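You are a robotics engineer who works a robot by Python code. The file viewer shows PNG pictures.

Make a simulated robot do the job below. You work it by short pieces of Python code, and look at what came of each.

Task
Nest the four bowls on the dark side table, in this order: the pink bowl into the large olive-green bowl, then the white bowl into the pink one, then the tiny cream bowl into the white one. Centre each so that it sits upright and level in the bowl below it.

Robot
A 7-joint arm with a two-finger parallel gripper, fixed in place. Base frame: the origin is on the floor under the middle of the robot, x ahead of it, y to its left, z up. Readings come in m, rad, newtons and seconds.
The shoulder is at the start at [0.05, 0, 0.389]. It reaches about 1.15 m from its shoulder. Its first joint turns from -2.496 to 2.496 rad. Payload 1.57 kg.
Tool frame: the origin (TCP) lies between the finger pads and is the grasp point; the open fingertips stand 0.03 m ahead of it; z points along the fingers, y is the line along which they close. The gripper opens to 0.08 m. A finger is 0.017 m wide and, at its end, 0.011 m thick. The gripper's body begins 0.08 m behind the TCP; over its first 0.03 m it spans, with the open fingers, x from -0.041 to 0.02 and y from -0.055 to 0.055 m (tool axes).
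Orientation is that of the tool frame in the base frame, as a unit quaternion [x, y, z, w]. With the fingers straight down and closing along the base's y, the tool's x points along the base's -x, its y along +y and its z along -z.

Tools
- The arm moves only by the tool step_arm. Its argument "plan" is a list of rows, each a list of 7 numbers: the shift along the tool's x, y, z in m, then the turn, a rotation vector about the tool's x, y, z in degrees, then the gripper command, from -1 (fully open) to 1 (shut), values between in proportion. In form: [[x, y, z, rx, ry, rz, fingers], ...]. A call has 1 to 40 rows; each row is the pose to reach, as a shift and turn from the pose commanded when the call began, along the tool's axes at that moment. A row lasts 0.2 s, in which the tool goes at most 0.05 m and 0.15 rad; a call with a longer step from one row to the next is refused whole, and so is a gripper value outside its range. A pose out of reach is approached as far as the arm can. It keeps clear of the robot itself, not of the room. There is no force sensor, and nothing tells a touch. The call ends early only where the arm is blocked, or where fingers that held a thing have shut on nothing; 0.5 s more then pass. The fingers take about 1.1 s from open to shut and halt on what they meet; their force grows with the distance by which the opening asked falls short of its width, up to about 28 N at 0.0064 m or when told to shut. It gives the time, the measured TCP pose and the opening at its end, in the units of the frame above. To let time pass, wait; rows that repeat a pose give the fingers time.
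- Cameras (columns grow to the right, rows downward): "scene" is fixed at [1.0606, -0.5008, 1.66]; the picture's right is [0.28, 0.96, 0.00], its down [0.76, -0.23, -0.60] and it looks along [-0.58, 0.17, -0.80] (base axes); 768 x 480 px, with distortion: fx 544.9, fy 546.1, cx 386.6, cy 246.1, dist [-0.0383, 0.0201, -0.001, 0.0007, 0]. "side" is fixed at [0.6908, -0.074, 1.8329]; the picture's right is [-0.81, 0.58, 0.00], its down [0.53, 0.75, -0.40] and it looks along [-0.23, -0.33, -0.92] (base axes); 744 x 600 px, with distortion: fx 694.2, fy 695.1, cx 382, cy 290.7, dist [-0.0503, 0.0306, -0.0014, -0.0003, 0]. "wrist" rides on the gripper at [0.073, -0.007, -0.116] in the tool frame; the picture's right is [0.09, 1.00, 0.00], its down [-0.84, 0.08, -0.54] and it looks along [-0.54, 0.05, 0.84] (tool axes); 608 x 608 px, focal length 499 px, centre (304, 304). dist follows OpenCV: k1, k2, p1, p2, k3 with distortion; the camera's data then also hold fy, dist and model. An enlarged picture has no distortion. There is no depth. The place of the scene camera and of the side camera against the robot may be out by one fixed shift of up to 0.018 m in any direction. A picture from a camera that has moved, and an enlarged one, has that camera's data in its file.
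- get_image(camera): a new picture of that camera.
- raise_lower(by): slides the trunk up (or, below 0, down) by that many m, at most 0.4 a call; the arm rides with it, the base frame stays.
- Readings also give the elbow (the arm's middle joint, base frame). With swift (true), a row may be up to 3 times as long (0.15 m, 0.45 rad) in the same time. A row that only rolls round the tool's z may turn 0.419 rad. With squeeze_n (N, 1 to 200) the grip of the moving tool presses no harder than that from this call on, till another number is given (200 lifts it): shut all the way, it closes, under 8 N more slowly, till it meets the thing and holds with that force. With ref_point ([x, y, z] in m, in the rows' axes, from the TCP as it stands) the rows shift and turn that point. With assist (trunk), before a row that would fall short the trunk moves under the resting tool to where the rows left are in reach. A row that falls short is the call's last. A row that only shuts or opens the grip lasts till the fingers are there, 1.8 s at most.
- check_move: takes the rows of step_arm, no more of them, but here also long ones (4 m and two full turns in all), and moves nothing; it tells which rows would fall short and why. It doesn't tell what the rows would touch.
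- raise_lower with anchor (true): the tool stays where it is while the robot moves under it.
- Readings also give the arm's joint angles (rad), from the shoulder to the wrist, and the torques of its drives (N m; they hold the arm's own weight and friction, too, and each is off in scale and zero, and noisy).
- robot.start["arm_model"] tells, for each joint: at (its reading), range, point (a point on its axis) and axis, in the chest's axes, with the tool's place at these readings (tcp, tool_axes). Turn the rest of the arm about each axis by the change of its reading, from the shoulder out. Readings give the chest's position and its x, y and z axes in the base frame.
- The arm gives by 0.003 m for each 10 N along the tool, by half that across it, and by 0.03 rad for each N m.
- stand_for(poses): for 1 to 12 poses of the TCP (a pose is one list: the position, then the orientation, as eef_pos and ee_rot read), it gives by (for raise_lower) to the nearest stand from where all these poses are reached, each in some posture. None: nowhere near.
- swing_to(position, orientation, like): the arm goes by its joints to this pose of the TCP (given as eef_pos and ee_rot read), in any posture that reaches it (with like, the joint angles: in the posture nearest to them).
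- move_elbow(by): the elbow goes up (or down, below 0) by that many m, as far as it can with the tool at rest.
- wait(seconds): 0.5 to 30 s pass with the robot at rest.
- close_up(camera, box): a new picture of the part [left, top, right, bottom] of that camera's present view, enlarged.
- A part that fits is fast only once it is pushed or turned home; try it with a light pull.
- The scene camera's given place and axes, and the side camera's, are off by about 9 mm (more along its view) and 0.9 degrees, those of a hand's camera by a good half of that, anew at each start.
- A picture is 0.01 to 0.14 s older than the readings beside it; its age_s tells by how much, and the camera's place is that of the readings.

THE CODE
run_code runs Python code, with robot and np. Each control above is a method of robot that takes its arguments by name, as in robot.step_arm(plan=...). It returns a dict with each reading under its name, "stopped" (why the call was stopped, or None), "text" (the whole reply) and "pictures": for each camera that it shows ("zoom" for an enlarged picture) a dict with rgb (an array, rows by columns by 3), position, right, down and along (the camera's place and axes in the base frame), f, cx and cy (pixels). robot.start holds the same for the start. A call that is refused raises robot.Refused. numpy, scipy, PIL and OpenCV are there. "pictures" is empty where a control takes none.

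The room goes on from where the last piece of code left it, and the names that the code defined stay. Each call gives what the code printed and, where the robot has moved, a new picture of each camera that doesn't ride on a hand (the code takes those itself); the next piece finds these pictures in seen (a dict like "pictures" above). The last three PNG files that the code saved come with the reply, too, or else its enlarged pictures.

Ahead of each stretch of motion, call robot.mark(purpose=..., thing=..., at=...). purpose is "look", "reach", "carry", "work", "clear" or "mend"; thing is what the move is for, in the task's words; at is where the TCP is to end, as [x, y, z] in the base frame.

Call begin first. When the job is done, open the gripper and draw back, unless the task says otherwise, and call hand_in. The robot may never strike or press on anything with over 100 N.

Request:
begin()

```text
The code runs in /workdir/runs/start0.
time_s: 0.0
eef_pos: [0.5097, 0.1546, 0.7377]
ee_rot: [-0.001, 1.0, 0.0, 0.0]
width: 0.08
joint angles: [-0.394, 0.117, 0.037, 0.202, -0.073, 0.66, 0.339]
joint torques: [-0.04, -11.08, -0.7, -3.2, -0.03, -0.11, -0.08]
elbow: [0.2837, 0.0745, 0.9714]
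trunk travel left (down, up): [-0.109, 0.101]
chest position: [0.0002, 0.0004, 0.4763]
chest axes: [[1.0, 0.0, -0.0011], [0.0, 1.0, -0.0014], [0.0011, 0.0014, 1.0]]
at 0 s; pictures: scene, side
```

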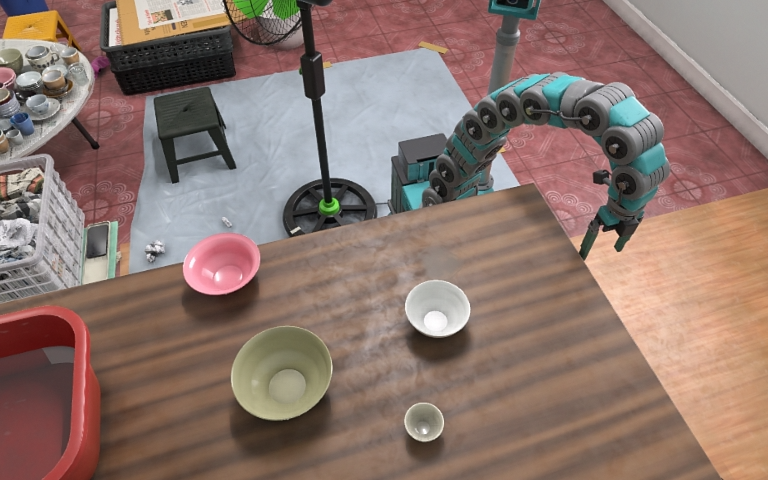

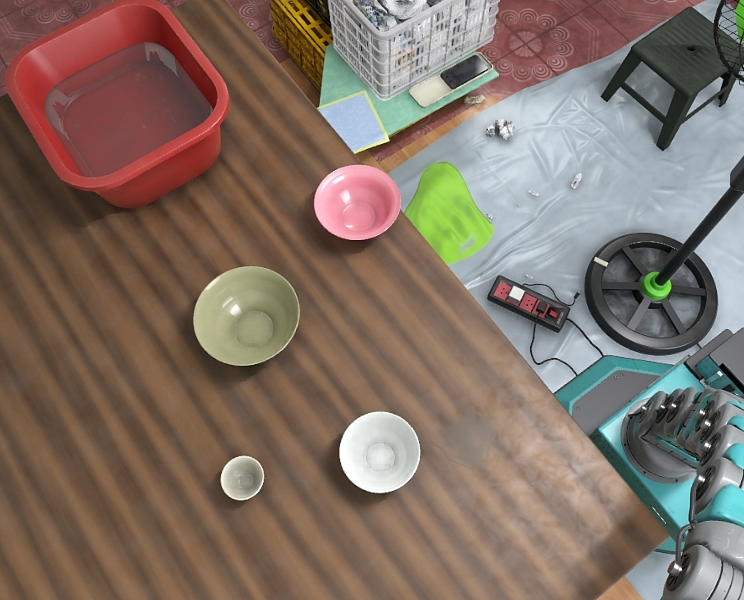

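```python
import json
s=robot.start
for k,v in s.items():
    if k!='pictures': print(k,v)
for c,p in s['pictures'].items():
    print(c,{k:v for k,v in p.items() if k!='rgb'})
from PIL import Image
r=robot.get_image(camera='wrist')
print({k:v for k,v in r['pictures']['wrist'].items() if k!='rgb'})
Image.fromarray(r['pictures']['wrist']['rgb']).save('w0.png')
```

```text
stopped None
text time_s: 0.0
eef_pos: [0.5097, 0.1546, 0.7377]
ee_rot: [-0.001, 1.0, 0.0, 0.0]
width: 0.08
joint angles: [-0.394, 0.117, 0.037, 0.202, -0.073, 0.66, 0.339]
joint torques: [-0.04, -11.08, -0.7, -3.2, -0.03, -0.11, -0.08]
elbow: [0.2837, 0.0745, 0.9714]
trunk travel left (down, up): [-0.109, 0.101]
chest position: [0.0002, 0.0004, 0.4763]
chest axes: [[1.0, 0.0, -0.0011], [0.0, 1.0, -0.0014], [0.0011, 0.0014, 1.0]]
time_s 0.0
eef_pos [0.5097, 0.1546, 0.7377]
ee_rot [-0.001, 1.0, 0.0, 0.0]
width 0.08
joint angles [-0.394, 0.117, 0.037, 0.202, -0.073, 0.66, 0.339]
joint torques [-0.04, -11.08, -0.7, -3.2, -0.03, -0.11, -0.08]
elbow [0.2837, 0.0745, 0.9714]
trunk travel left (down, up) [-0.109, 0.101]
chest position [0.0002, 0.0004, 0.4763]
chest axes [[1.0, 0.0, -0.0011], [0.0, 1.0, -0.0014], [0.0011, 0.0014, 1.0]]
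arm_model {'at': [-0.39375, 0.11746, 0.03613, 0.20211, -0.07348, 0.65956, 0.33929], 'range': [[-2.46091, 2.46091], [-0.41888, 0.64577], [-0.62832, 0.62832], [-0.29671, 0.64577], [-2.86234, 2.86234], [-0.68068, 0.68068], [-3.00197, 3.00197]], 'point': [[0.0496, -0.0005, -0.0877], [0.0726, 0.0088, 0.1388], [0.1194, 0.0253, 0.2739], [0.2843, 0.0727, 0.4959], [0.3466, 0.0946, 0.5245], [0.5086, 0.1519, 0.475], [0.5087, 0.152, 0.415]], 'axis': [[0.0011, 0.0014, -1.0], [-1.151, 2.7704, 0.0025], [1.734, 0.721, -0.6879], [-1.4386, 3.7222, 0.2751], [0.8652, 0.305, 0.398], [-0.9992, 2.8287, 0.0044], [0.0009, 0.0019, -1.0]], 'slides': [False, False, False, False, False, False, False], 'tcp': [0.5088, 0.1523, 0.26], 'tool_axes': [[-1.0, -0.0003, -0.0009], [-0.0003, 1.0, 0.0019], [0.0009, 0.0019, -1.0]]}
scene {'position': array([ 1.0606, -0.5008,  1.66  ]), 'right': array([0.2839, 0.9589, 0.    ]), 'down': array([ 0.7648, -0.2264, -0.6032]), 'along': array([-0.5784,  0.1713, -0.7976]), 'f': 544.9, 'cx': 386.6, 'cy': 246.1, 'fy': 546.1, 'dist': array([-0.0383,  0.0201, -0.001 ,  0.0007,  0.    ]), 'model': 'radial', 'age_s': 0.031}
wrist {'position': array([0.4383, 0.1471, 0.8527]), 'right': array([-9.260e-02,  9.957e-01, -2.000e-04]), 'down': array([0.837 , 0.078 , 0.5415]), 'along': array([ 0.5393,  0.05  , -0.8407]), 'f': 498.6, 'cx': 304.0, 'cy': 304.0, 'age_s': 0.035}
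side {'position': array([ 0.6908, -0.074 ,  1.8329]), 'right': array([-0.8144,  0.5803,  0.    ]), 'down': array([ 0.5309,  0.7452, -0.4034]), 'along': array([-0.2341, -0.3286, -0.915 ]), 'f': 694.2, 'cx': 382.0, 'cy': 290.7, 'fy': 695.1, 'dist': array([-0.0503,  0.0306, -0.0014, -0.0003,  0.    ]), 'model': 'radial', 'age_s': 0.047}
{'position': array([0.4383, 0.1471, 0.8527]), 'right': array([-9.260e-02,  9.957e-01, -2.000e-04]), 'down': array([0.837 , 0.078 , 0.5415]), 'along': array([ 0.5393,  0.05  , -0.8407]), 'f': 498.6, 'cx': 304.0, 'cy': 304.0, 'age_s': 0.035}
at 0 s; pictures: w0.png
```

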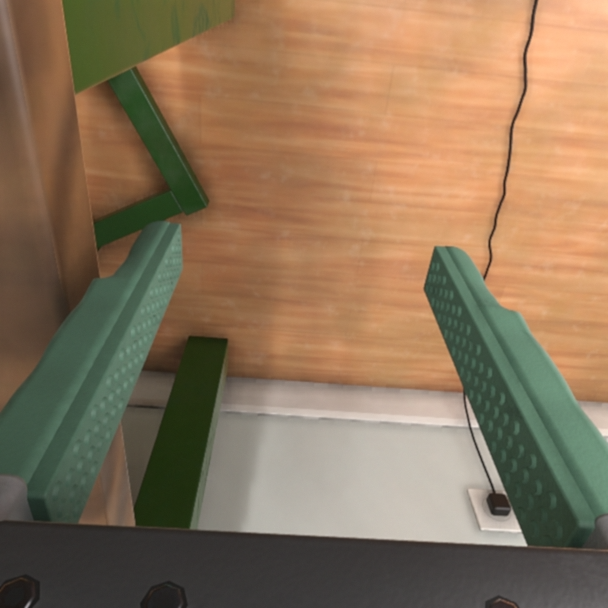

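```python
import cv2
boxes={'scene':{'pink':(222,264,55),'green':(282,372,65),'white':(437,308,48),'cream':(424,422,36)},
'side':{'pink':(357,202,60),'green':(246,316,68),'white':(380,452,56),'cream':(242,478,38)}}
Z={}
for c in boxes:
    for b,(u,v,h) in boxes[c].items():
        r=robot.close_up(camera=c,box=[u-h,v-h,u+h,v+h])
        Z[c,b]=r['pictures']['zoom']
        print(c,b,Z[c,b]['rgb'].shape,{k:v for k,v in Z[c,b].items() if k!='rgb'})
for c in boxes:
    ims=[cv2.resize(Z[c,b]['rgb'],(600,600)) for b in boxes[c]]
    Image.fromarray(np.vstack([np.hstack(ims[:2]),np.hstack(ims[2:])])).save(f'z_{c}.png')
```

```text
scene pink (480, 768, 3) {'position': array([ 1.0606, -0.5008,  1.66  ]), 'right': array([0.2839, 0.9589, 0.    ]), 'down': array([ 0.7648, -0.2264, -0.6032]), 'along': array([-0.5784,  0.1713, -0.7976]), 'f': 2365.6, 'cx': 1102.6, 'cy': 161.3, 'age_s': 0.031}
scene green (480, 768, 3) {'position': array([ 1.0606, -0.5008,  1.66  ]), 'right': array([0.2839, 0.9589, 0.    ]), 'down': array([ 0.7648, -0.2264, -0.6032]), 'along': array([-0.5784,  0.1713, -0.7976]), 'f': 1990.3, 'cx': 768.9, 'cy': -222.4, 'age_s': 0.031}
scene white (480, 768, 3) {'position': array([ 1.0606, -0.5008,  1.66  ]), 'right': array([0.2839, 0.9589, 0.    ]), 'down': array([ 0.7648, -0.2264, -0.6032]), 'along': array([-0.5784,  0.1713, -0.7976]), 'f': 2720.6, 'cx': 131.6, 'cy': -69.2, 'age_s': 0.031}
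scene cream (480, 768, 3) {'position': array([ 1.0606, -0.5008,  1.66  ]), 'right': array([0.2839, 0.9589, 0.    ]), 'down': array([ 0.7648, -0.2264, -0.6032]), 'along': array([-0.5784,  0.1713, -0.7976]), 'f': 3589.0, 'cx': 136.5, 'cy': -922.7, 'age_s': 0.031}
side pink (603, 744, 3) {'position': array([ 0.6908, -0.074 ,  1.8329]), 'right': array([-0.8144,  0.5803,  0.    ]), 'down': array([ 0.5309,  0.7452, -0.4034]), 'along': array([-0.2341, -0.3286, -0.915 ]), 'f': 3485.3, 'cx': 497.5, 'cy': 746.9, 'age_s': 0.047}
side green (603, 744, 3) {'position': array([ 0.6908, -0.074 ,  1.8329]), 'right': array([-0.8144,  0.5803,  0.    ]), 'down': array([ 0.5309,  0.7452, -0.4034]), 'along': array([-0.2341, -0.3286, -0.915 ]), 'f': 3067.2, 'cx': 975.2, 'cy': 188.5, 'age_s': 0.047}
side white (603, 744, 3) {'position': array([ 0.6908, -0.074 ,  1.8329]), 'right': array([-0.8144,  0.5803,  0.    ]), 'down': array([ 0.5309,  0.7452, -0.4034]), 'along': array([-0.2341, -0.3286, -0.915 ]), 'f': 3701.2, 'cx': 382.5, 'cy': -561.6, 'age_s': 0.047}
side cream (603, 744, 3) {'position': array([ 0.6908, -0.074 ,  1.8329]), 'right': array([-0.8144,  0.5803,  0.    ]), 'down': array([ 0.5309,  0.7452, -0.4034]), 'along': array([-0.2341, -0.3286, -0.915 ]), 'f': 5408.5, 'cx': 1469.9, 'cy': -1166.4, 'age_s': 0.047}
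at 0 s; pictures: z_scene.png, z_side.png
```

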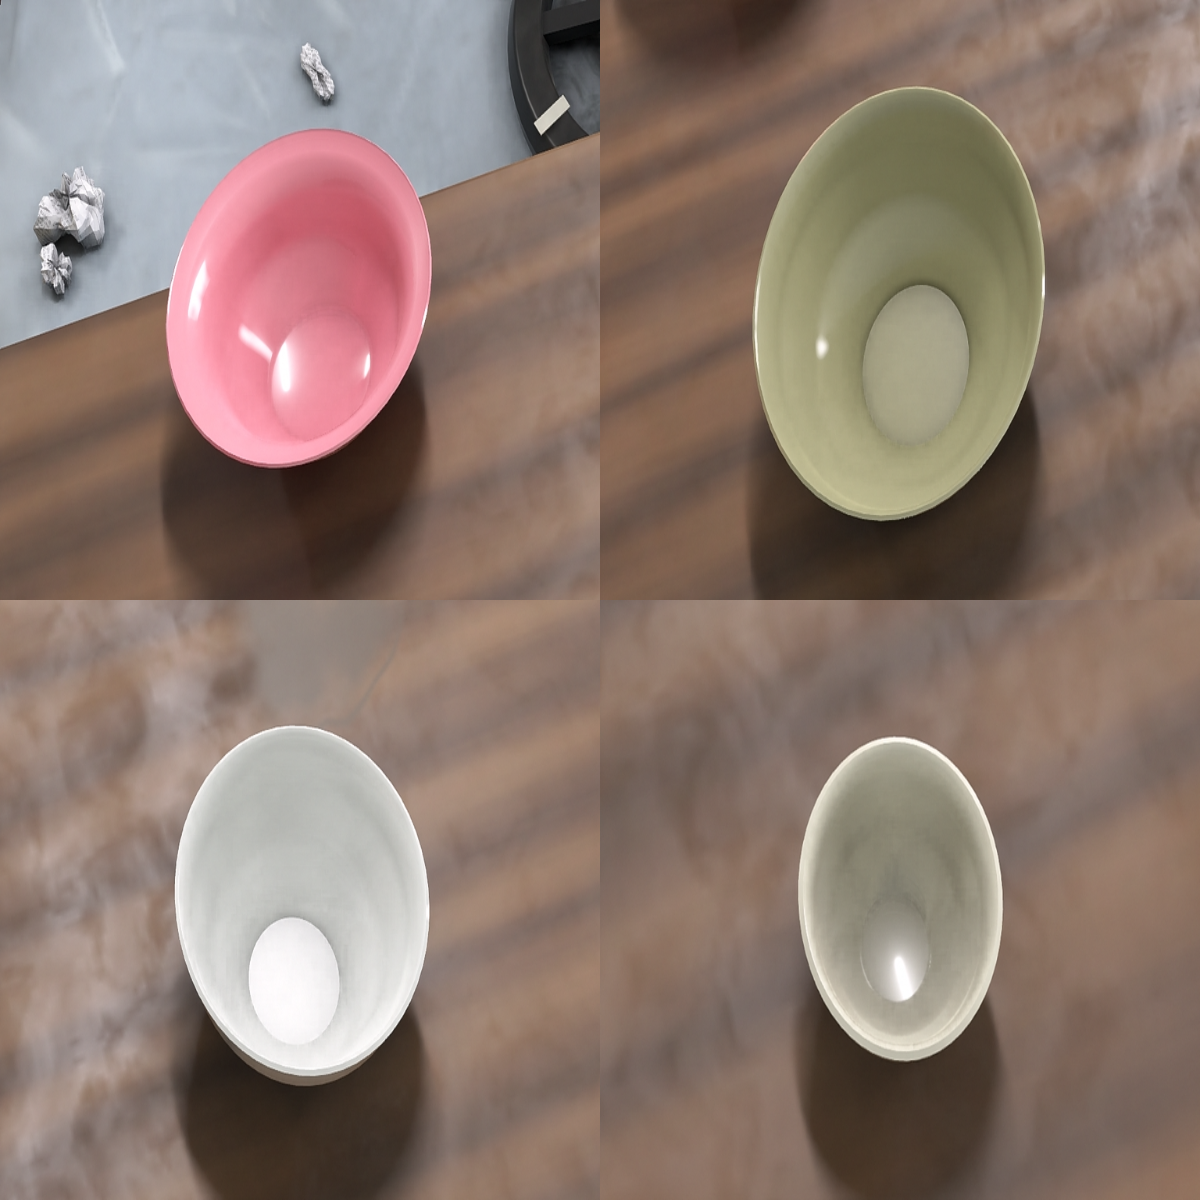

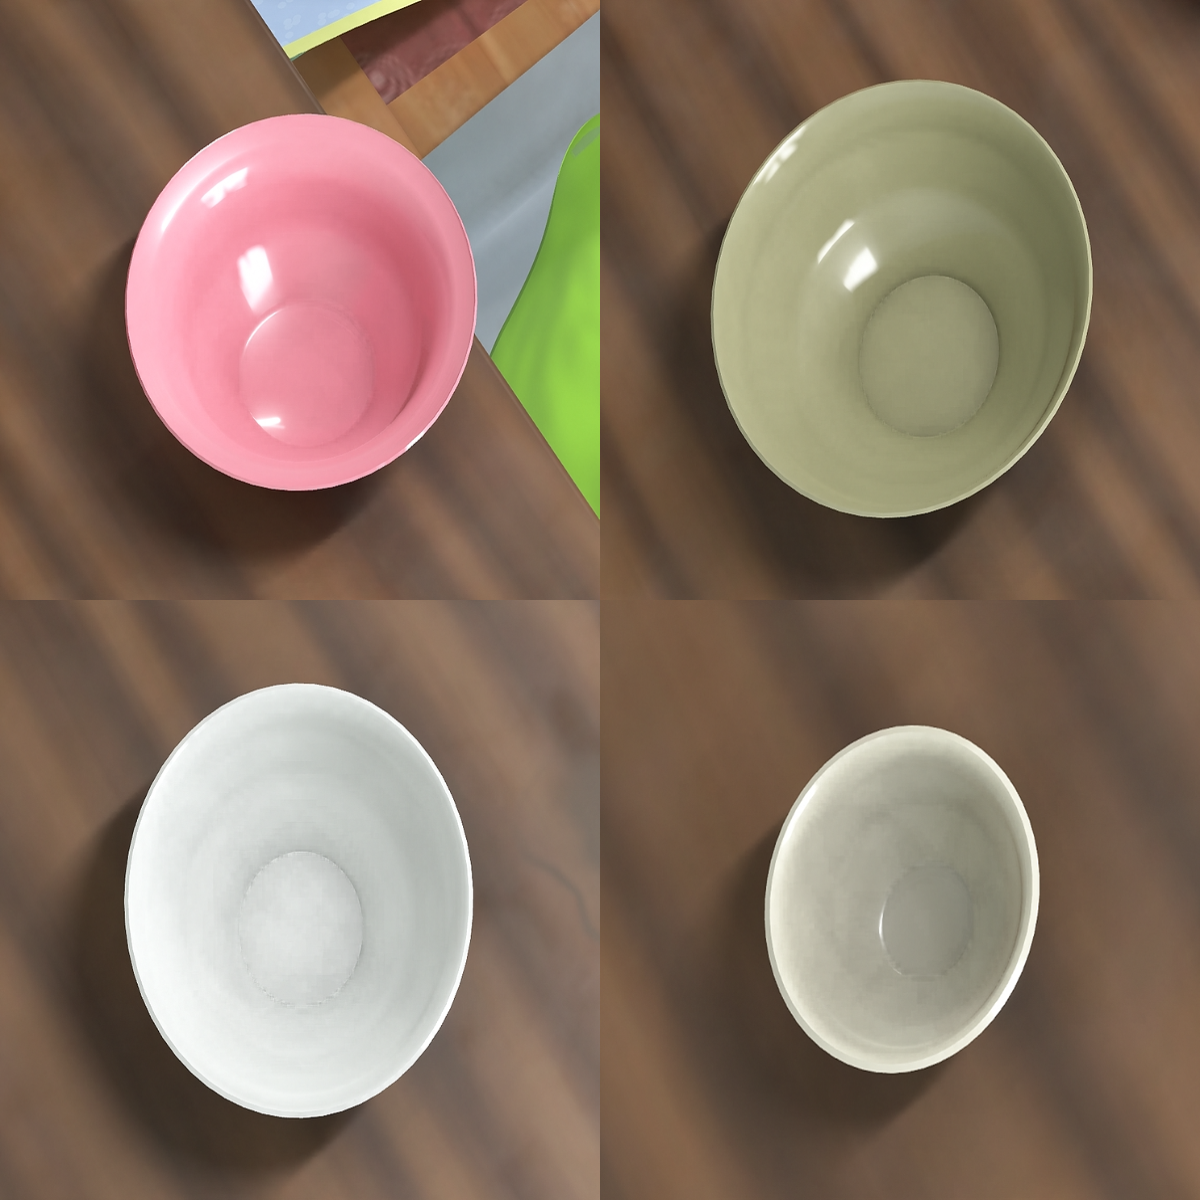

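```python
from scipy.optimize import least_squares
from scipy.spatial.transform import Rotation as Rot
from scipy import ndimage as ndi
def proj(p,X):
    X=np.atleast_2d(X)-p['position']
    z=X@p['along']; x=X@p['right']/z; y=X@p['down']/z
    if 'dist' in p:
        k1,k2,p1,p2,k3=p['dist']; r2=x*x+y*y; g=1+k1*r2+k2*r2**2+k3*r2**3
        x,y=x*g+2*p1*x*y+p2*(r2+2*x*x), y*g+p1*(r2+2*y*y)+2*p2*x*y
    return np.c_[p['f']*x+p['cx'],p.get('fy',p['f'])*y+p['cy']]
def rays(p,uv):
    uv=np.atleast_2d(np.array(uv,float))
    K=np.array([[p['f'],0,p['cx']],[0,p.get('fy',p['f']),p['cy']],[0,0,1]])
    n=cv2.undistortPoints(uv[:,None,:],K,np.array(p.get('dist',np.zeros(5)),float))[:,0]
    d=n[:,:1]*p['right']+n[:,1:]*p['down']+p['along']
    return d/np.linalg.norm(d,axis=1,keepdims=True)
def onz(p,uv,z):
    d=rays(p,uv); return p['position']+d*((z-p['position'][2])/d[:,2])[:,None]
def tri(obs):
    A=np.zeros((3,3));b=np.zeros(3)
    for p,uv in obs:
        d=rays(p,uv)[0]; M=np.eye(3)-np.outer(d,d); A+=M; b+=M@p['position']
    X=np.linalg.solve(A,b)
    return X,[np.linalg.norm(np.cross(X-p['position'],rays(p,uv)[0])) for p,uv in obs]
def seg(p,b):
    im=p['rgb']; H,W=im.shape[:2]
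    lab=cv2.cvtColor(cv2.GaussianBlur(im,(0,0),0.8),cv2.COLOR_RGB2LAB).astype(float)
    L,A,B=lab[...,0],lab[...,1]-128,lab[...,2]-128
    if b=='pink': m=(A>22)&(L>110)
    elif b=='green': m=(A<1)&(B>8)
    else: m=(A<2.5)|(L>170)
    m=ndi.binary_opening(m,iterations=2)
    l,n=ndi.label(ndi.binary_fill_holes(m)); m=l==l[H//2,W//2]
    c=max(cv2.findContours(m.astype(np.uint8),cv2.RETR_EXTERNAL,cv2.CHAIN_APPROX_NONE)[0],key=len)[:,0,:].astype(float)
    return c
C={k:seg(Z[k],k[1]) for k in Z}
def fitc(obs,x0):
    def res(x):
        return np.concatenate([np.linalg.norm(onz(p,c,x[2])[:,:2]-x[:2],axis=1)-x[3] for p,c in obs])
    r=least_squares(res,x0,loss='cauchy',f_scale=0.001)
    return r.x,np.median(np.abs(r.fun))
F={}
for b in ['pink','green','white','cream']:
    X,e=tri([(Z[c,b],np.array(cv2.fitEllipse(C[c,b].astype(np.float32))[0])) for c in boxes])
    print(b,X,e)
    for c in boxes:
        for z in (X[2],):
            P=onz(Z[c,b],C[c,b],z)[:,:2]
            r=least_squares(lambda x:np.linalg.norm(P-x[:2],axis=1)-x[2],[*X[:2],.06],loss='cauchy',f_scale=0.0005)
            print('   ',c,z,r.x,np.median(np.abs(r.fun)))
    F[b]=X
for c in boxes:
    ims=[]
    for b in boxes[c]:
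        im=Z[c,b]['rgb'].copy()
        for u,v in C[c,b].astype(int): im[v,u]=[0,0,255]
        ims.append(im)
    Image.fromarray(np.vstack([np.hstack(ims[:2]),np.hstack(ims[2:])])).save(f'z_{c}.png')
```

```text
pink [ 0.34077754 -0.64198454  0.73500298] [np.float64(0.004920754663047639), np.float64(0.004920754663047621)]
    scene 0.7350029773291021 [ 0.33304851 -0.64479563  0.07918931] 0.0002760824478697105
    side 0.7350029773291021 [ 0.34326104 -0.64034704  0.07937137] 0.0003858343435991646
green [ 0.62324428 -0.5628354   0.74852437] [np.float64(0.005260290424251705), np.float64(0.005260290424251444)]
    scene 0.7485243717005597 [ 0.61423534 -0.5652131   0.09040997] 0.00016424253563013247
    side 0.7485243717005597 [ 0.62499399 -0.5605805   0.08986751] 0.00023217995160405153
white [ 0.57082362 -0.2475529   0.73954679] [np.float64(0.0051606548715887254), np.float64(0.005160654871588598)]
    scene 0.7395467919365841 [ 0.56454789 -0.25024196  0.06352805] 0.00012749157302924946
    side 0.7395467919365841 [ 0.57360996 -0.24502455  0.06344981] 0.00012292884187838082
cream [ 0.76911554 -0.34237807  0.71962256] [np.float64(0.004406431023528257), np.float64(0.004406431023528368)]
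    scene 0.7196225572532192 [ 0.7650704  -0.34510915  0.03452001] 7.461649884318508e-05
    side 0.7196225572532192 [ 0.77198666 -0.33958828  0.03425643] 6.143847876863284e-05
at 0 s; pictures: z_scene.png, z_side.png
```

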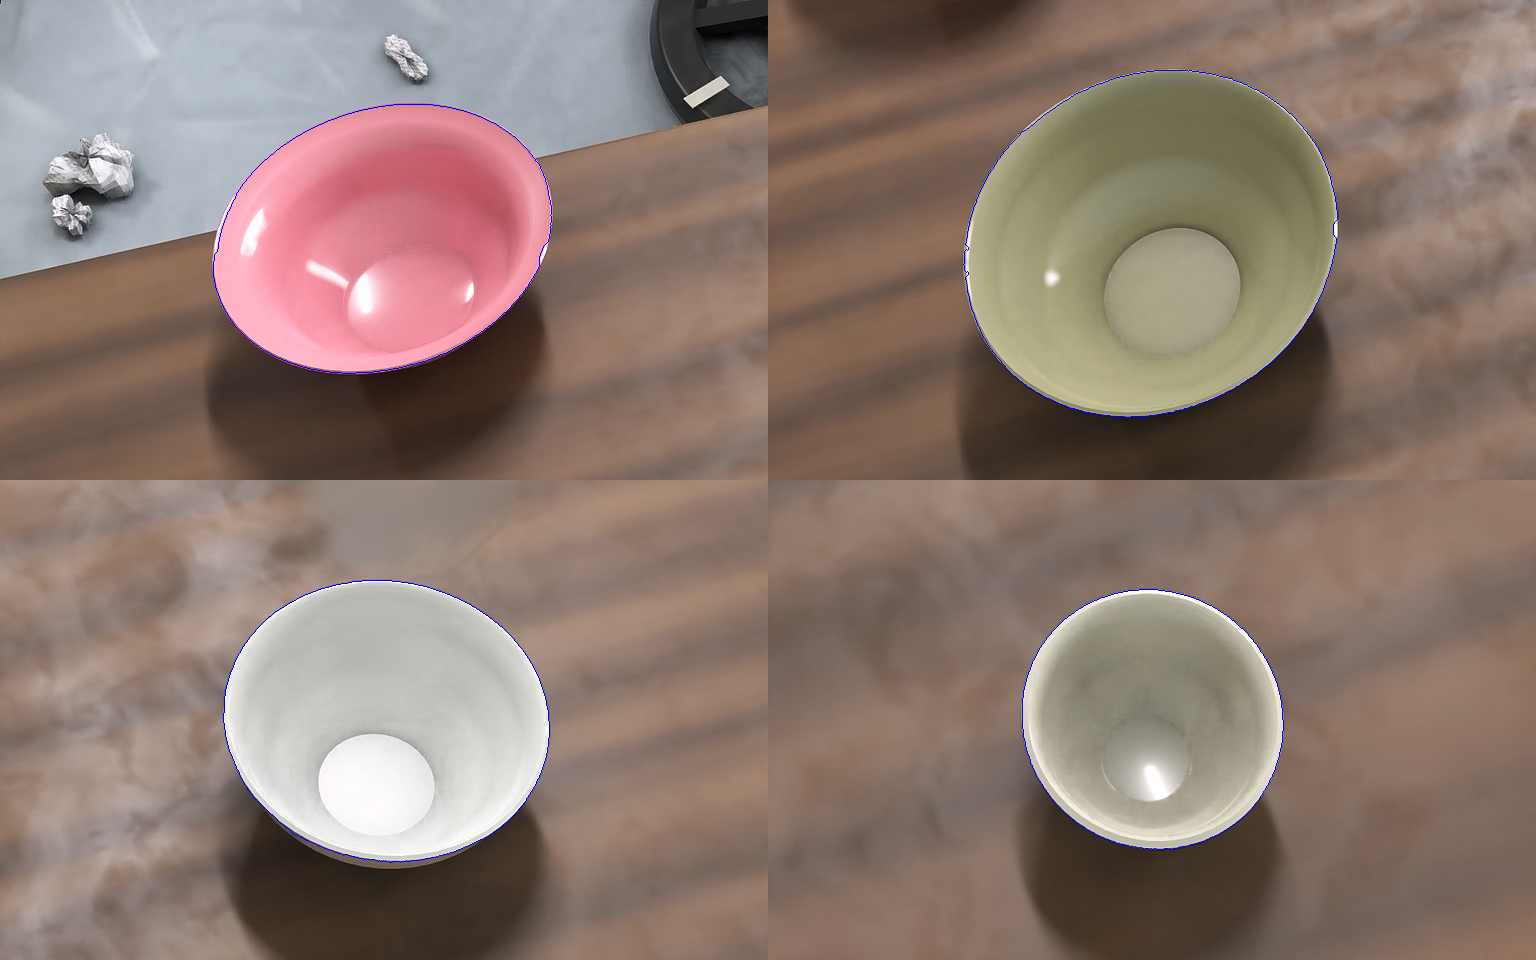

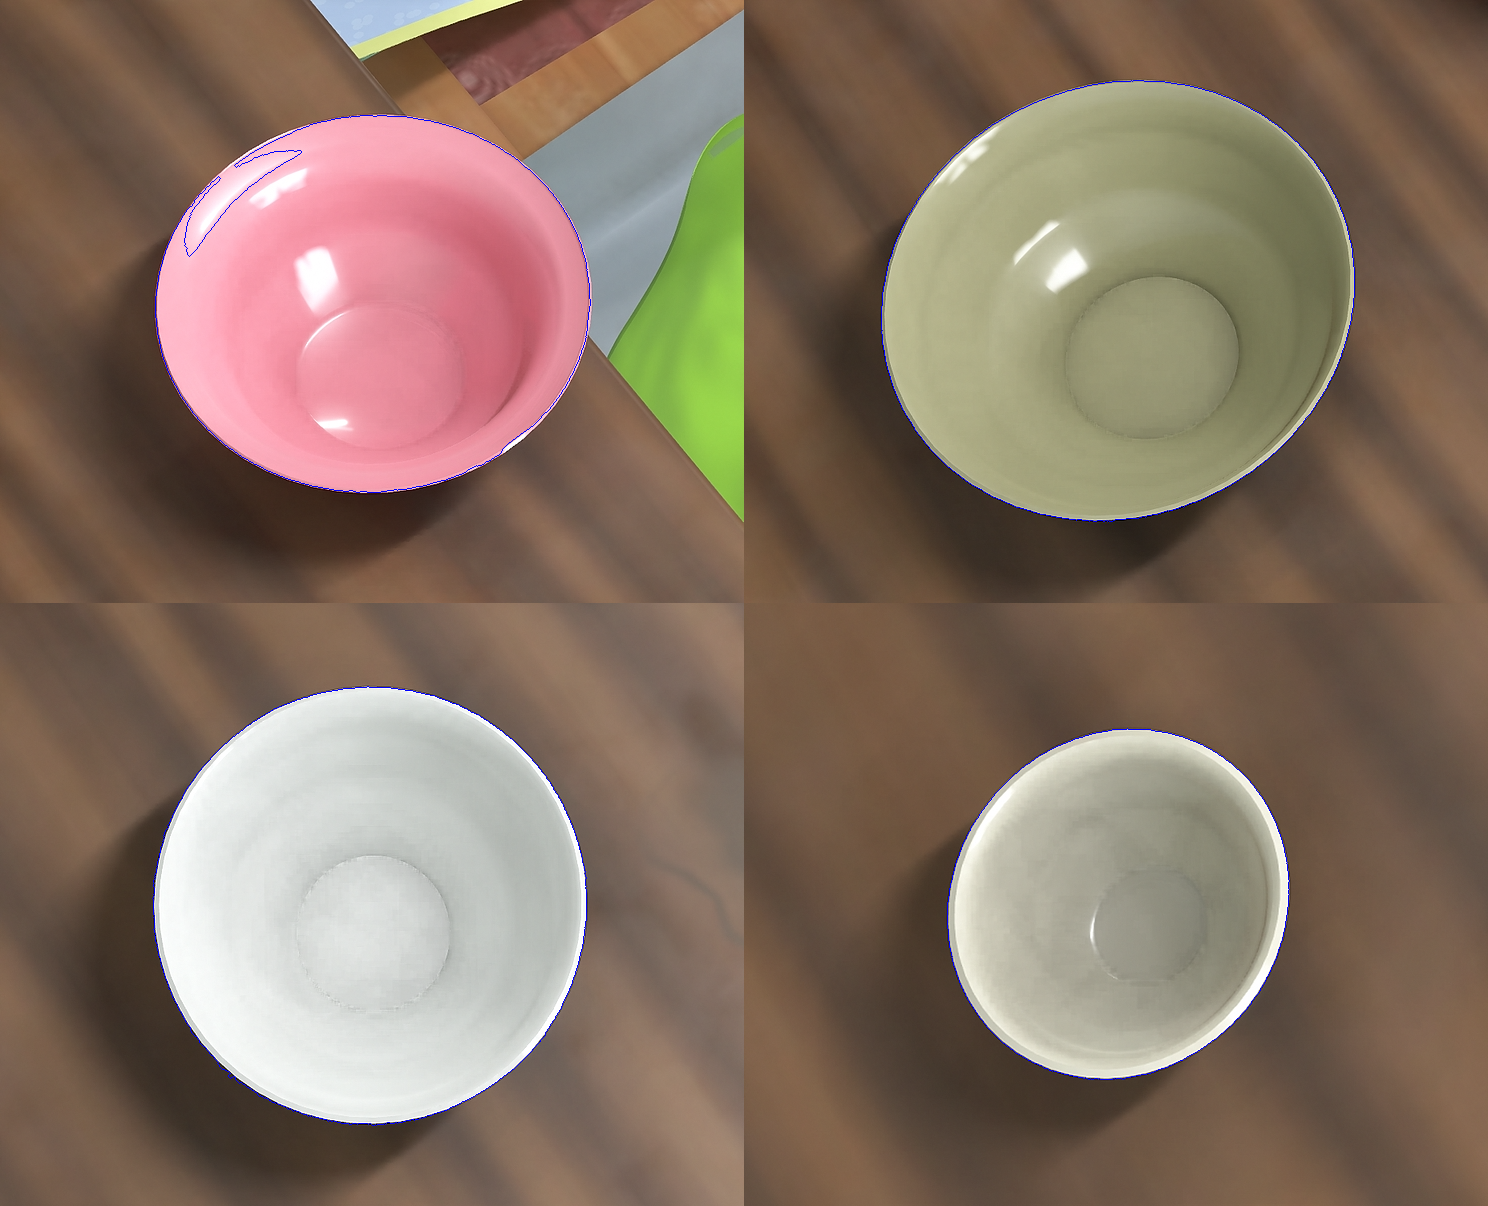

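```python
fl={('scene','pink'):(411,304,64),('scene','green'):(404.5,292,68.5),('scene','white'):(376.5,304.5,58.5),('scene','cream'):(378.5,280.5,43.5),
('side','pink'):(380,376,83),('side','green'):(408.5,358,86.5),('side','white'):(374,329.5,77),('side','cream'):(405.5,323,57.5)}
for b in F:
    X,e=tri([(Z[c,b],fl[c,b][:2]) for c in boxes])
    p=Z['side',b]
    print(b,X.round(4),np.round(e,4),'depth',F[b][2]-X[2],'r',fl['side',b][2]/p['f']*((X-p['position'])@p['along']))
S=robot.start['pictures']
print('corner',tri([(S['scene'],(533,183)),(S['side'],(670,536))]))
r=robot.close_up(camera='scene',box=[520,160,680,270]); zg=r['pictures']['zoom']
im=zg['rgb'].copy()
tcp=np.array(s['eef_pos']);R0=Rot.from_quat(s['ee_rot']).as_matrix()
for pt in [(0,0,0),(0,.04,.03),(0,-.04,.03),(0,.051,.03),(0,-.051,.03),(.073,-.007,-.116)]:
    u,v=proj(zg,tcp+R0@np.array(pt))[0]; cv2.circle(im,(int(u),int(v)),3,(255,0,0),-1)
Image.fromarray(im).resize((1536,960),Image.LANCZOS).save('g.png')
r=robot.close_up(camera='side',box=[580,480,730,600]); zc=r['pictures']['zoom']
Image.fromarray(zc['rgb']).save('c.png')
```

```text
pink [ 0.3405 -0.6424  0.6797] [0.0034 0.0034] depth 0.055312575812210385 r 0.03152983469828945
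green [ 0.6212 -0.5617  0.6838] [0.0046 0.0046] depth 0.06468452731419361 r 0.034629824562882404
white [ 0.5694 -0.2476  0.6873] [0.0045 0.0045] depth 0.052282738972817655 r 0.023586103303267943
cream [ 0.7688 -0.3423  0.6866] [0.004 0.004] depth 0.032991313010546364 r 0.01189376286863782
corner (array([0.26228953, 0.12244915, 0.6702803 ]), [np.float64(0.005733315504163411), np.float64(0.005733315504163495)])
at 0 s; pictures: g.png, c.png
```

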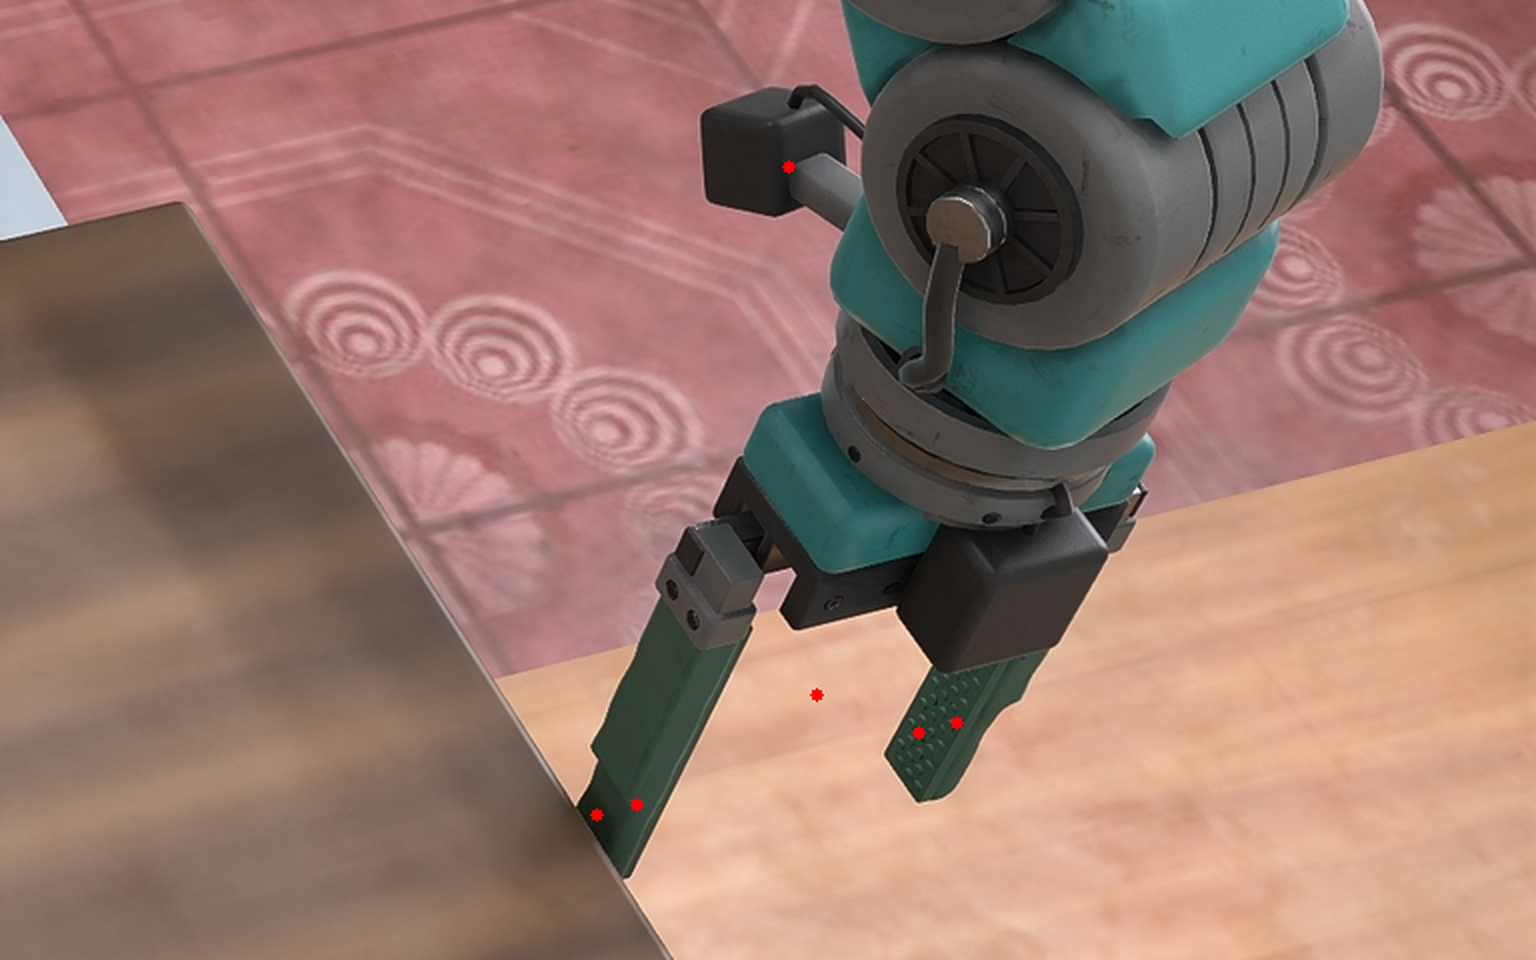

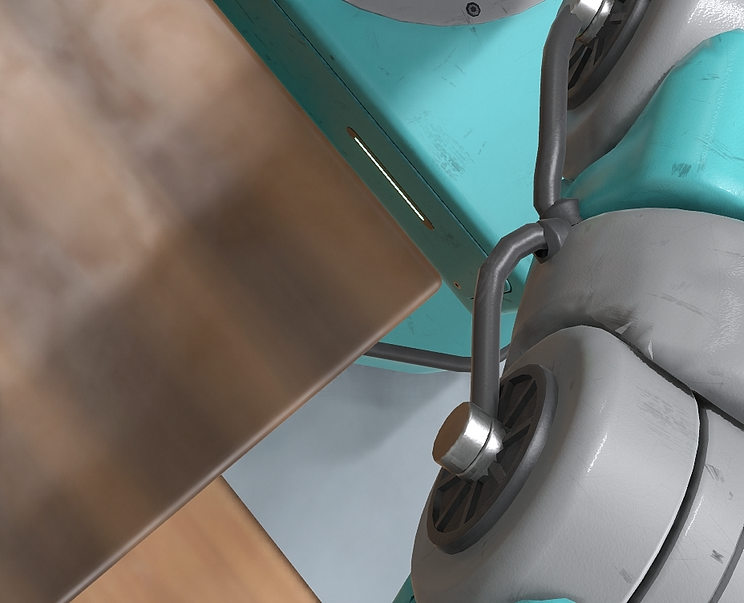

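```python
ZZ={}
def zoom(name,c,u,v,h):
    w=h*(1.6 if c=='scene' else 1.24 if c=='side' else 1)
    W,H={'scene':(768,480),'side':(744,600),'wrist':(608,608)}[c]
    u=min(max(u,w),W-w); v=min(max(v,h),H-h)
    ZZ[name]=robot.close_up(camera=c,box=[int(u-w),int(v-h),int(u+w),int(v+h)])['pictures']['zoom']; ZZ[name]['cam']=c
    return ZZ[name]['rgb']
a=[zoom('s1','scene',190,235,40),zoom('s2','scene',320,215,40),zoom('s3','scene',195,140,55),zoom('s4','scene',430,170,50)]
Image.fromarray(np.vstack([np.hstack(a[:2]),np.hstack(a[2:])])).save('a.png')
a=[zoom('d1','side',535,155,50),zoom('d2','side',640,285,60),zoom('d3','side',660,80,75),zoom('d4','side',665,410,70)]
print([x.shape for x in a])
a=[cv2.copyMakeBorder(x,0,610-x.shape[0],0,750-x.shape[1],0) for x in a]
Image.fromarray(np.vstack([np.hstack(a[:2]),np.hstack(a[2:])])).save('b.png')
Image.fromarray(s['pictures']['wrist']['rgb']).resize((1216,1216),Image.LANCZOS).save('c.png')
```

```text
[(603, 744, 3), (603, 744, 3), (603, 744, 3), (603, 744, 3)]
at 0 s; pictures: a.png, b.png, c.png
```

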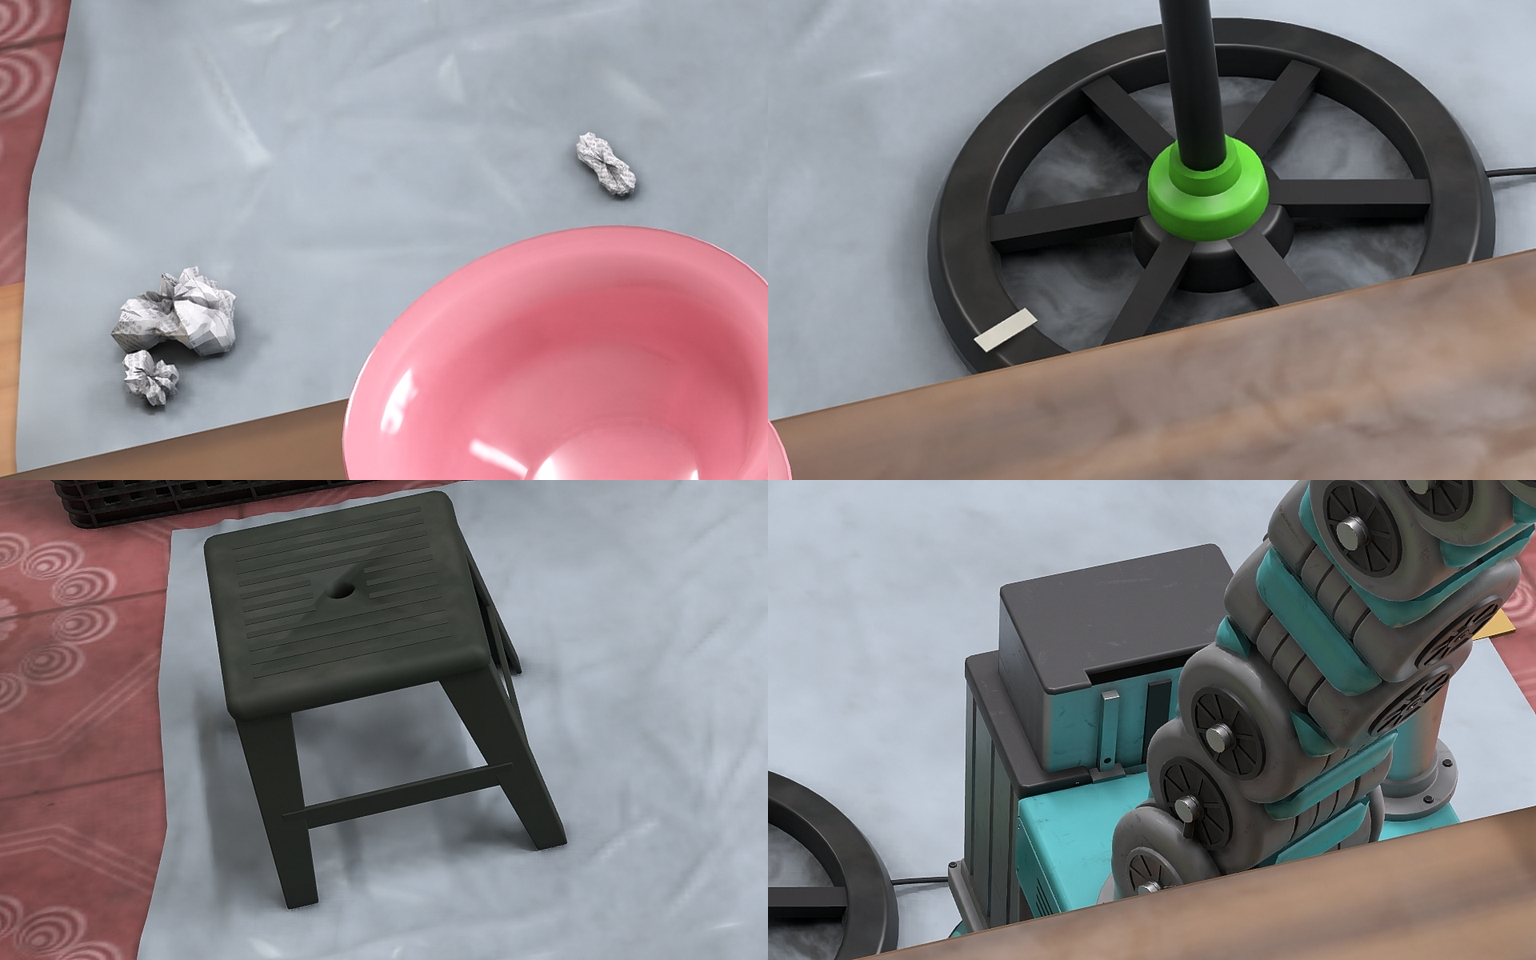

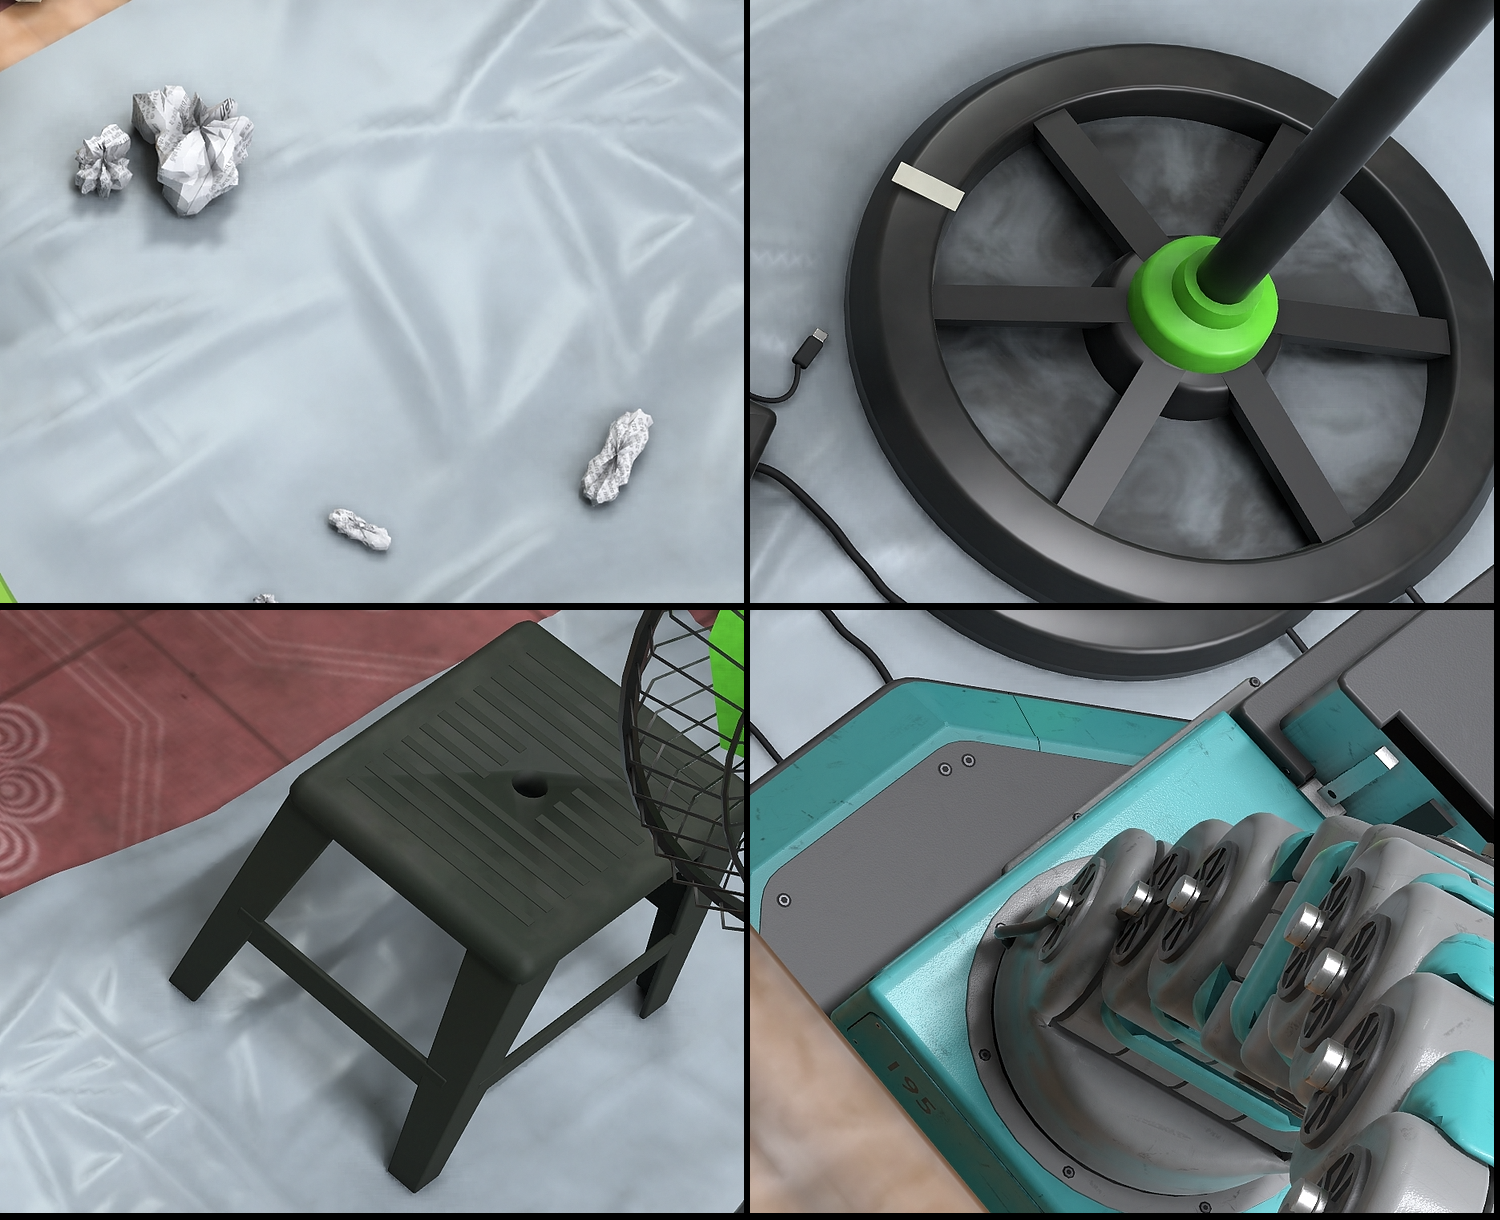

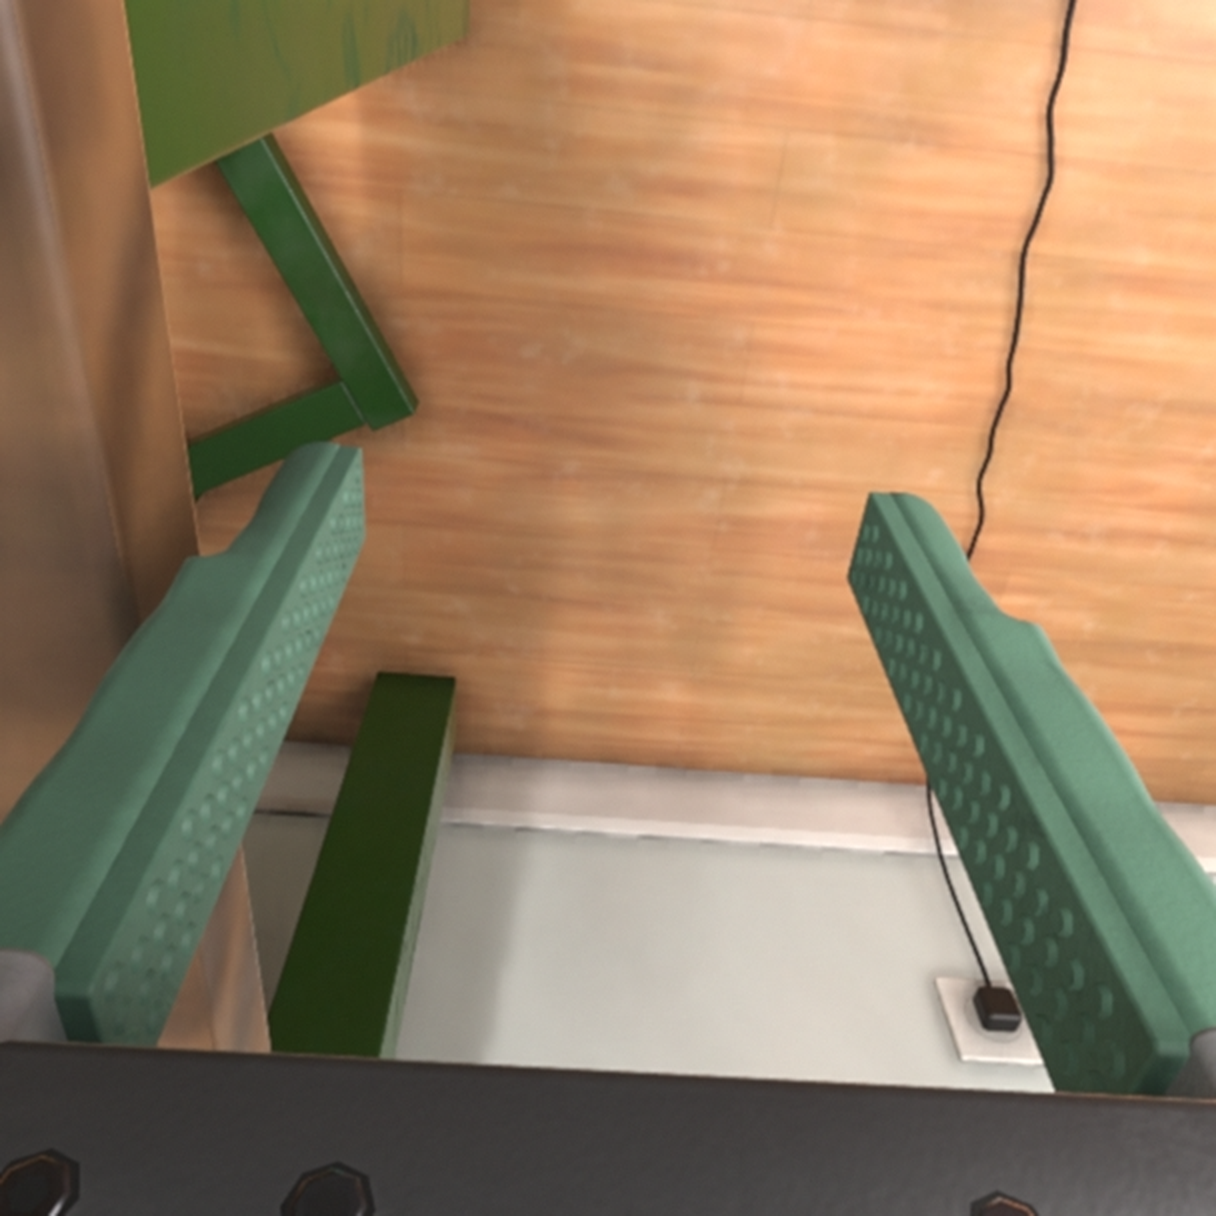

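```python
for k in Z: Z[k]['cam']=k[0]
zg['cam']='scene'; zc['cam']='side'
def pose(r): return np.array(r['eef_pos']),Rot.from_quat(r['ee_rot']).as_matrix()
w0=dict(s['pictures']['wrist']); w0['cam']='wrist'; w0['R']=R0; w0['t']=tcp
def corr(p,x):
    q=dict(p); c=p['cam']
    if c=='wrist':
        dR=Rot.from_rotvec(p['R']@x[15:18]).as_matrix(); dt=p['R']@x[18:21]
    else:
        o=0 if c=='scene' else 6
        dR=Rot.from_rotvec(x[o:o+3]).as_matrix(); dt=x[o+3:o+6]+x[12:15]
    for k in ('right','down','along'): q[k]=dR@p[k]
    q['position']=p['position']+dt
    return q
pts=[([(ZZ['s1'],(152,377)),(ZZ['d1'],(103,162))],(0.02,0.01),3),
([(ZZ['s1'],(604,162)),(ZZ['d1'],(618,456))],(0.015,0.01),2),
([(ZZ['s1'],(173,300)),(ZZ['d1'],(204,128))],None,4),
([(ZZ['s2'],(237,330)),(ZZ['d2'],(178,186))],None,1.5),
([(ZZ['s3'],(288,429)),(ZZ['d3'],(169,373))],(0.002,0.003),1.5),
([(ZZ['s3'],(318,423)),(ZZ['d3'],(193,391))],(0.002,0.003),1.5),
([(ZZ['s3'],(538,370)),(ZZ['d3'],(388,560))],(0.002,0.003),1.5),
([(ZZ['s3'],(567,363)),(ZZ['d3'],(415,583))],(0.002,0.003),1.5),
([(ZZ['s3'],(341,110)),(ZZ['d3'],(530,175))],None,1.5),
([(ZZ['s4'],(342,215)),(ZZ['d4'],(636,148))],None,1.5),
([(ZZ['s4'],(185,385)),(ZZ['d4'],(505,72))],None,1.5),
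([(zg,(93.5,101.5)),(zc,(440,283))],None,2)]
known=[(zg,(442.5,377.5),tcp+R0@np.array([.0085,.04,.03]),2.5),(zg,(460,400.5),tcp+R0@np.array([-.0085,.04,.03]),2.5),(zg,(314.5,437.5),tcp+R0@np.array([-.0085,-.04,.03]),2.5),
(w0,(180.5,224.5),tcp+R0@np.array([.0085,-.04,.03]),2.5),(w0,(182.5,267.5),tcp+R0@np.array([-.0085,-.04,.03]),2.5),
(w0,(434.5,246.5),tcp+R0@np.array([.0085,.04,.03]),2.5),(w0,(424,289),tcp+R0@np.array([-.0085,.04,.03]),2.5)]
names=['pink','green','white','cream']
circ={b:dict(obs=[(Z[c,b],C[c,b][::12]) for c in boxes],x0=[*F[b],r_]) for b,r_ in zip(names,(.079,.09,.063,.034))}
sig=np.r_[[.009]*3,[.006]*3,[.009]*3,[.006]*3,[.008]*3,[.006]*3,[.003]*3]
def BA(verbose=True):
    x0=np.r_[np.zeros(21),np.concatenate([tri(o)[0] for o,_,_ in pts]),np.concatenate([c['x0'] for c in circ.values()])]
    n=21+3*len(pts)
    def res(x):
        R=[x[:21]/sig]
        for i,(o,zp,sg) in enumerate(pts):
            X=x[21+3*i:24+3*i]
            for p,uv in o: R.append((proj(corr(p,x),X)[0]-uv)/sg)
            if zp: R.append([(X[2]-zp[0])/zp[1]])
        for p,uv,X,sg in known: R.append((proj(corr(p,x),X)[0]-uv)/sg)
        for i,c in enumerate(circ.values()):
            y=x[n+4*i:n+4*i+4]
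            for p,uv in c['obs']:
                e=(np.linalg.norm(onz(corr(p,x),uv,y[2])[:,:2]-y[:2],axis=1)-y[3])
                e=np.sign(e)*np.sqrt(np.log1p((e/.001)**2))*.001
                R.append(e/0.0004*np.sqrt(8/len(uv)))
        return np.concatenate(R)
    r=least_squares(res,x0,x_scale=0.01)
    cov=np.linalg.inv(r.jac.T@r.jac); sd=np.sqrt(np.diag(cov))
    out={b:r.x[n+4*i:n+4*i+4] for i,b in enumerate(circ)}
    if verbose:
        print('cost',r.cost); print((r.x[:21]/sig).round(2))
        print(r.x[21:n].reshape(-1,3).round(4))
        for i,b in enumerate(circ): print(b,out[b].round(4),sd[n+4*i:n+4*i+4].round(4))
        for p,uv,X,sg in known: print(p['cam'],(proj(corr(p,r.x),X)[0]-uv).round(1),end='; ')
    return r.x[:21],out
np.set_printoptions(suppress=True,linewidth=160)
cal,B=BA()
for b in names:
    X,e=tri([(corr(Z[c,b],cal),fl[c,b][:2]) for c in boxes]); print(b,X.round(4),np.round(e,4))
```

```text
cost 36.47523331629155
[ 0.06  0.9  -0.43  0.38  1.35  0.22 -0.96 -1.55  0.24 -0.87 -1.6  -0.27 -0.64 -0.33 -0.06  0.17  0.23 -0.22  0.85 -0.07  0.49]
[[-0.3527 -1.0012  0.0204]
 [-0.4563 -0.707   0.0118]
 [-0.4067 -0.9841  0.0263]
 [-0.3158 -0.4532  0.0358]
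 [-0.7446 -0.9055  0.0019]
 [-0.7465 -0.8783  0.002 ]
 [-0.7576 -0.6613  0.002 ]
 [-0.7591 -0.6323  0.0021]
 [-0.9009 -0.7751  0.2425]
 [-0.108  -0.033   0.4554]
 [-0.2433 -0.1001  0.1695]
 [ 0.3018  0.0898  0.7416]]
pink [ 0.3701 -0.6268  0.8016  0.0743] [0.0062 0.0051 0.0066 0.0006]
green [ 0.6338 -0.5534  0.813   0.0847] [0.0053 0.0048 0.0069 0.0007]
white [ 0.5845 -0.2571  0.798   0.06  ] [0.0045 0.004  0.0069 0.0005]
cream [ 0.7728 -0.3472  0.7777  0.0325] [0.0044 0.0043 0.0073 0.0003]
scene [-1.7 -1.9]; scene [-1.2  0.7]; scene [2.7 1. ]; wrist [ 0.3 -2. ]; wrist [0.4 3. ]; wrist [ 0.2 -2.3]; wrist [-1.1  0.9]; pink [ 0.3694 -0.6283  0.7447] [0.0006 0.0006]
green [ 0.6336 -0.5537  0.7465] [0. 0.]
white [ 0.5842 -0.257   0.7467] [0.0002 0.0002]
cream [ 0.7731 -0.3472  0.7465] [0.0002 0.0002]
at 0 s; pictures: none, as the robot has not moved
```

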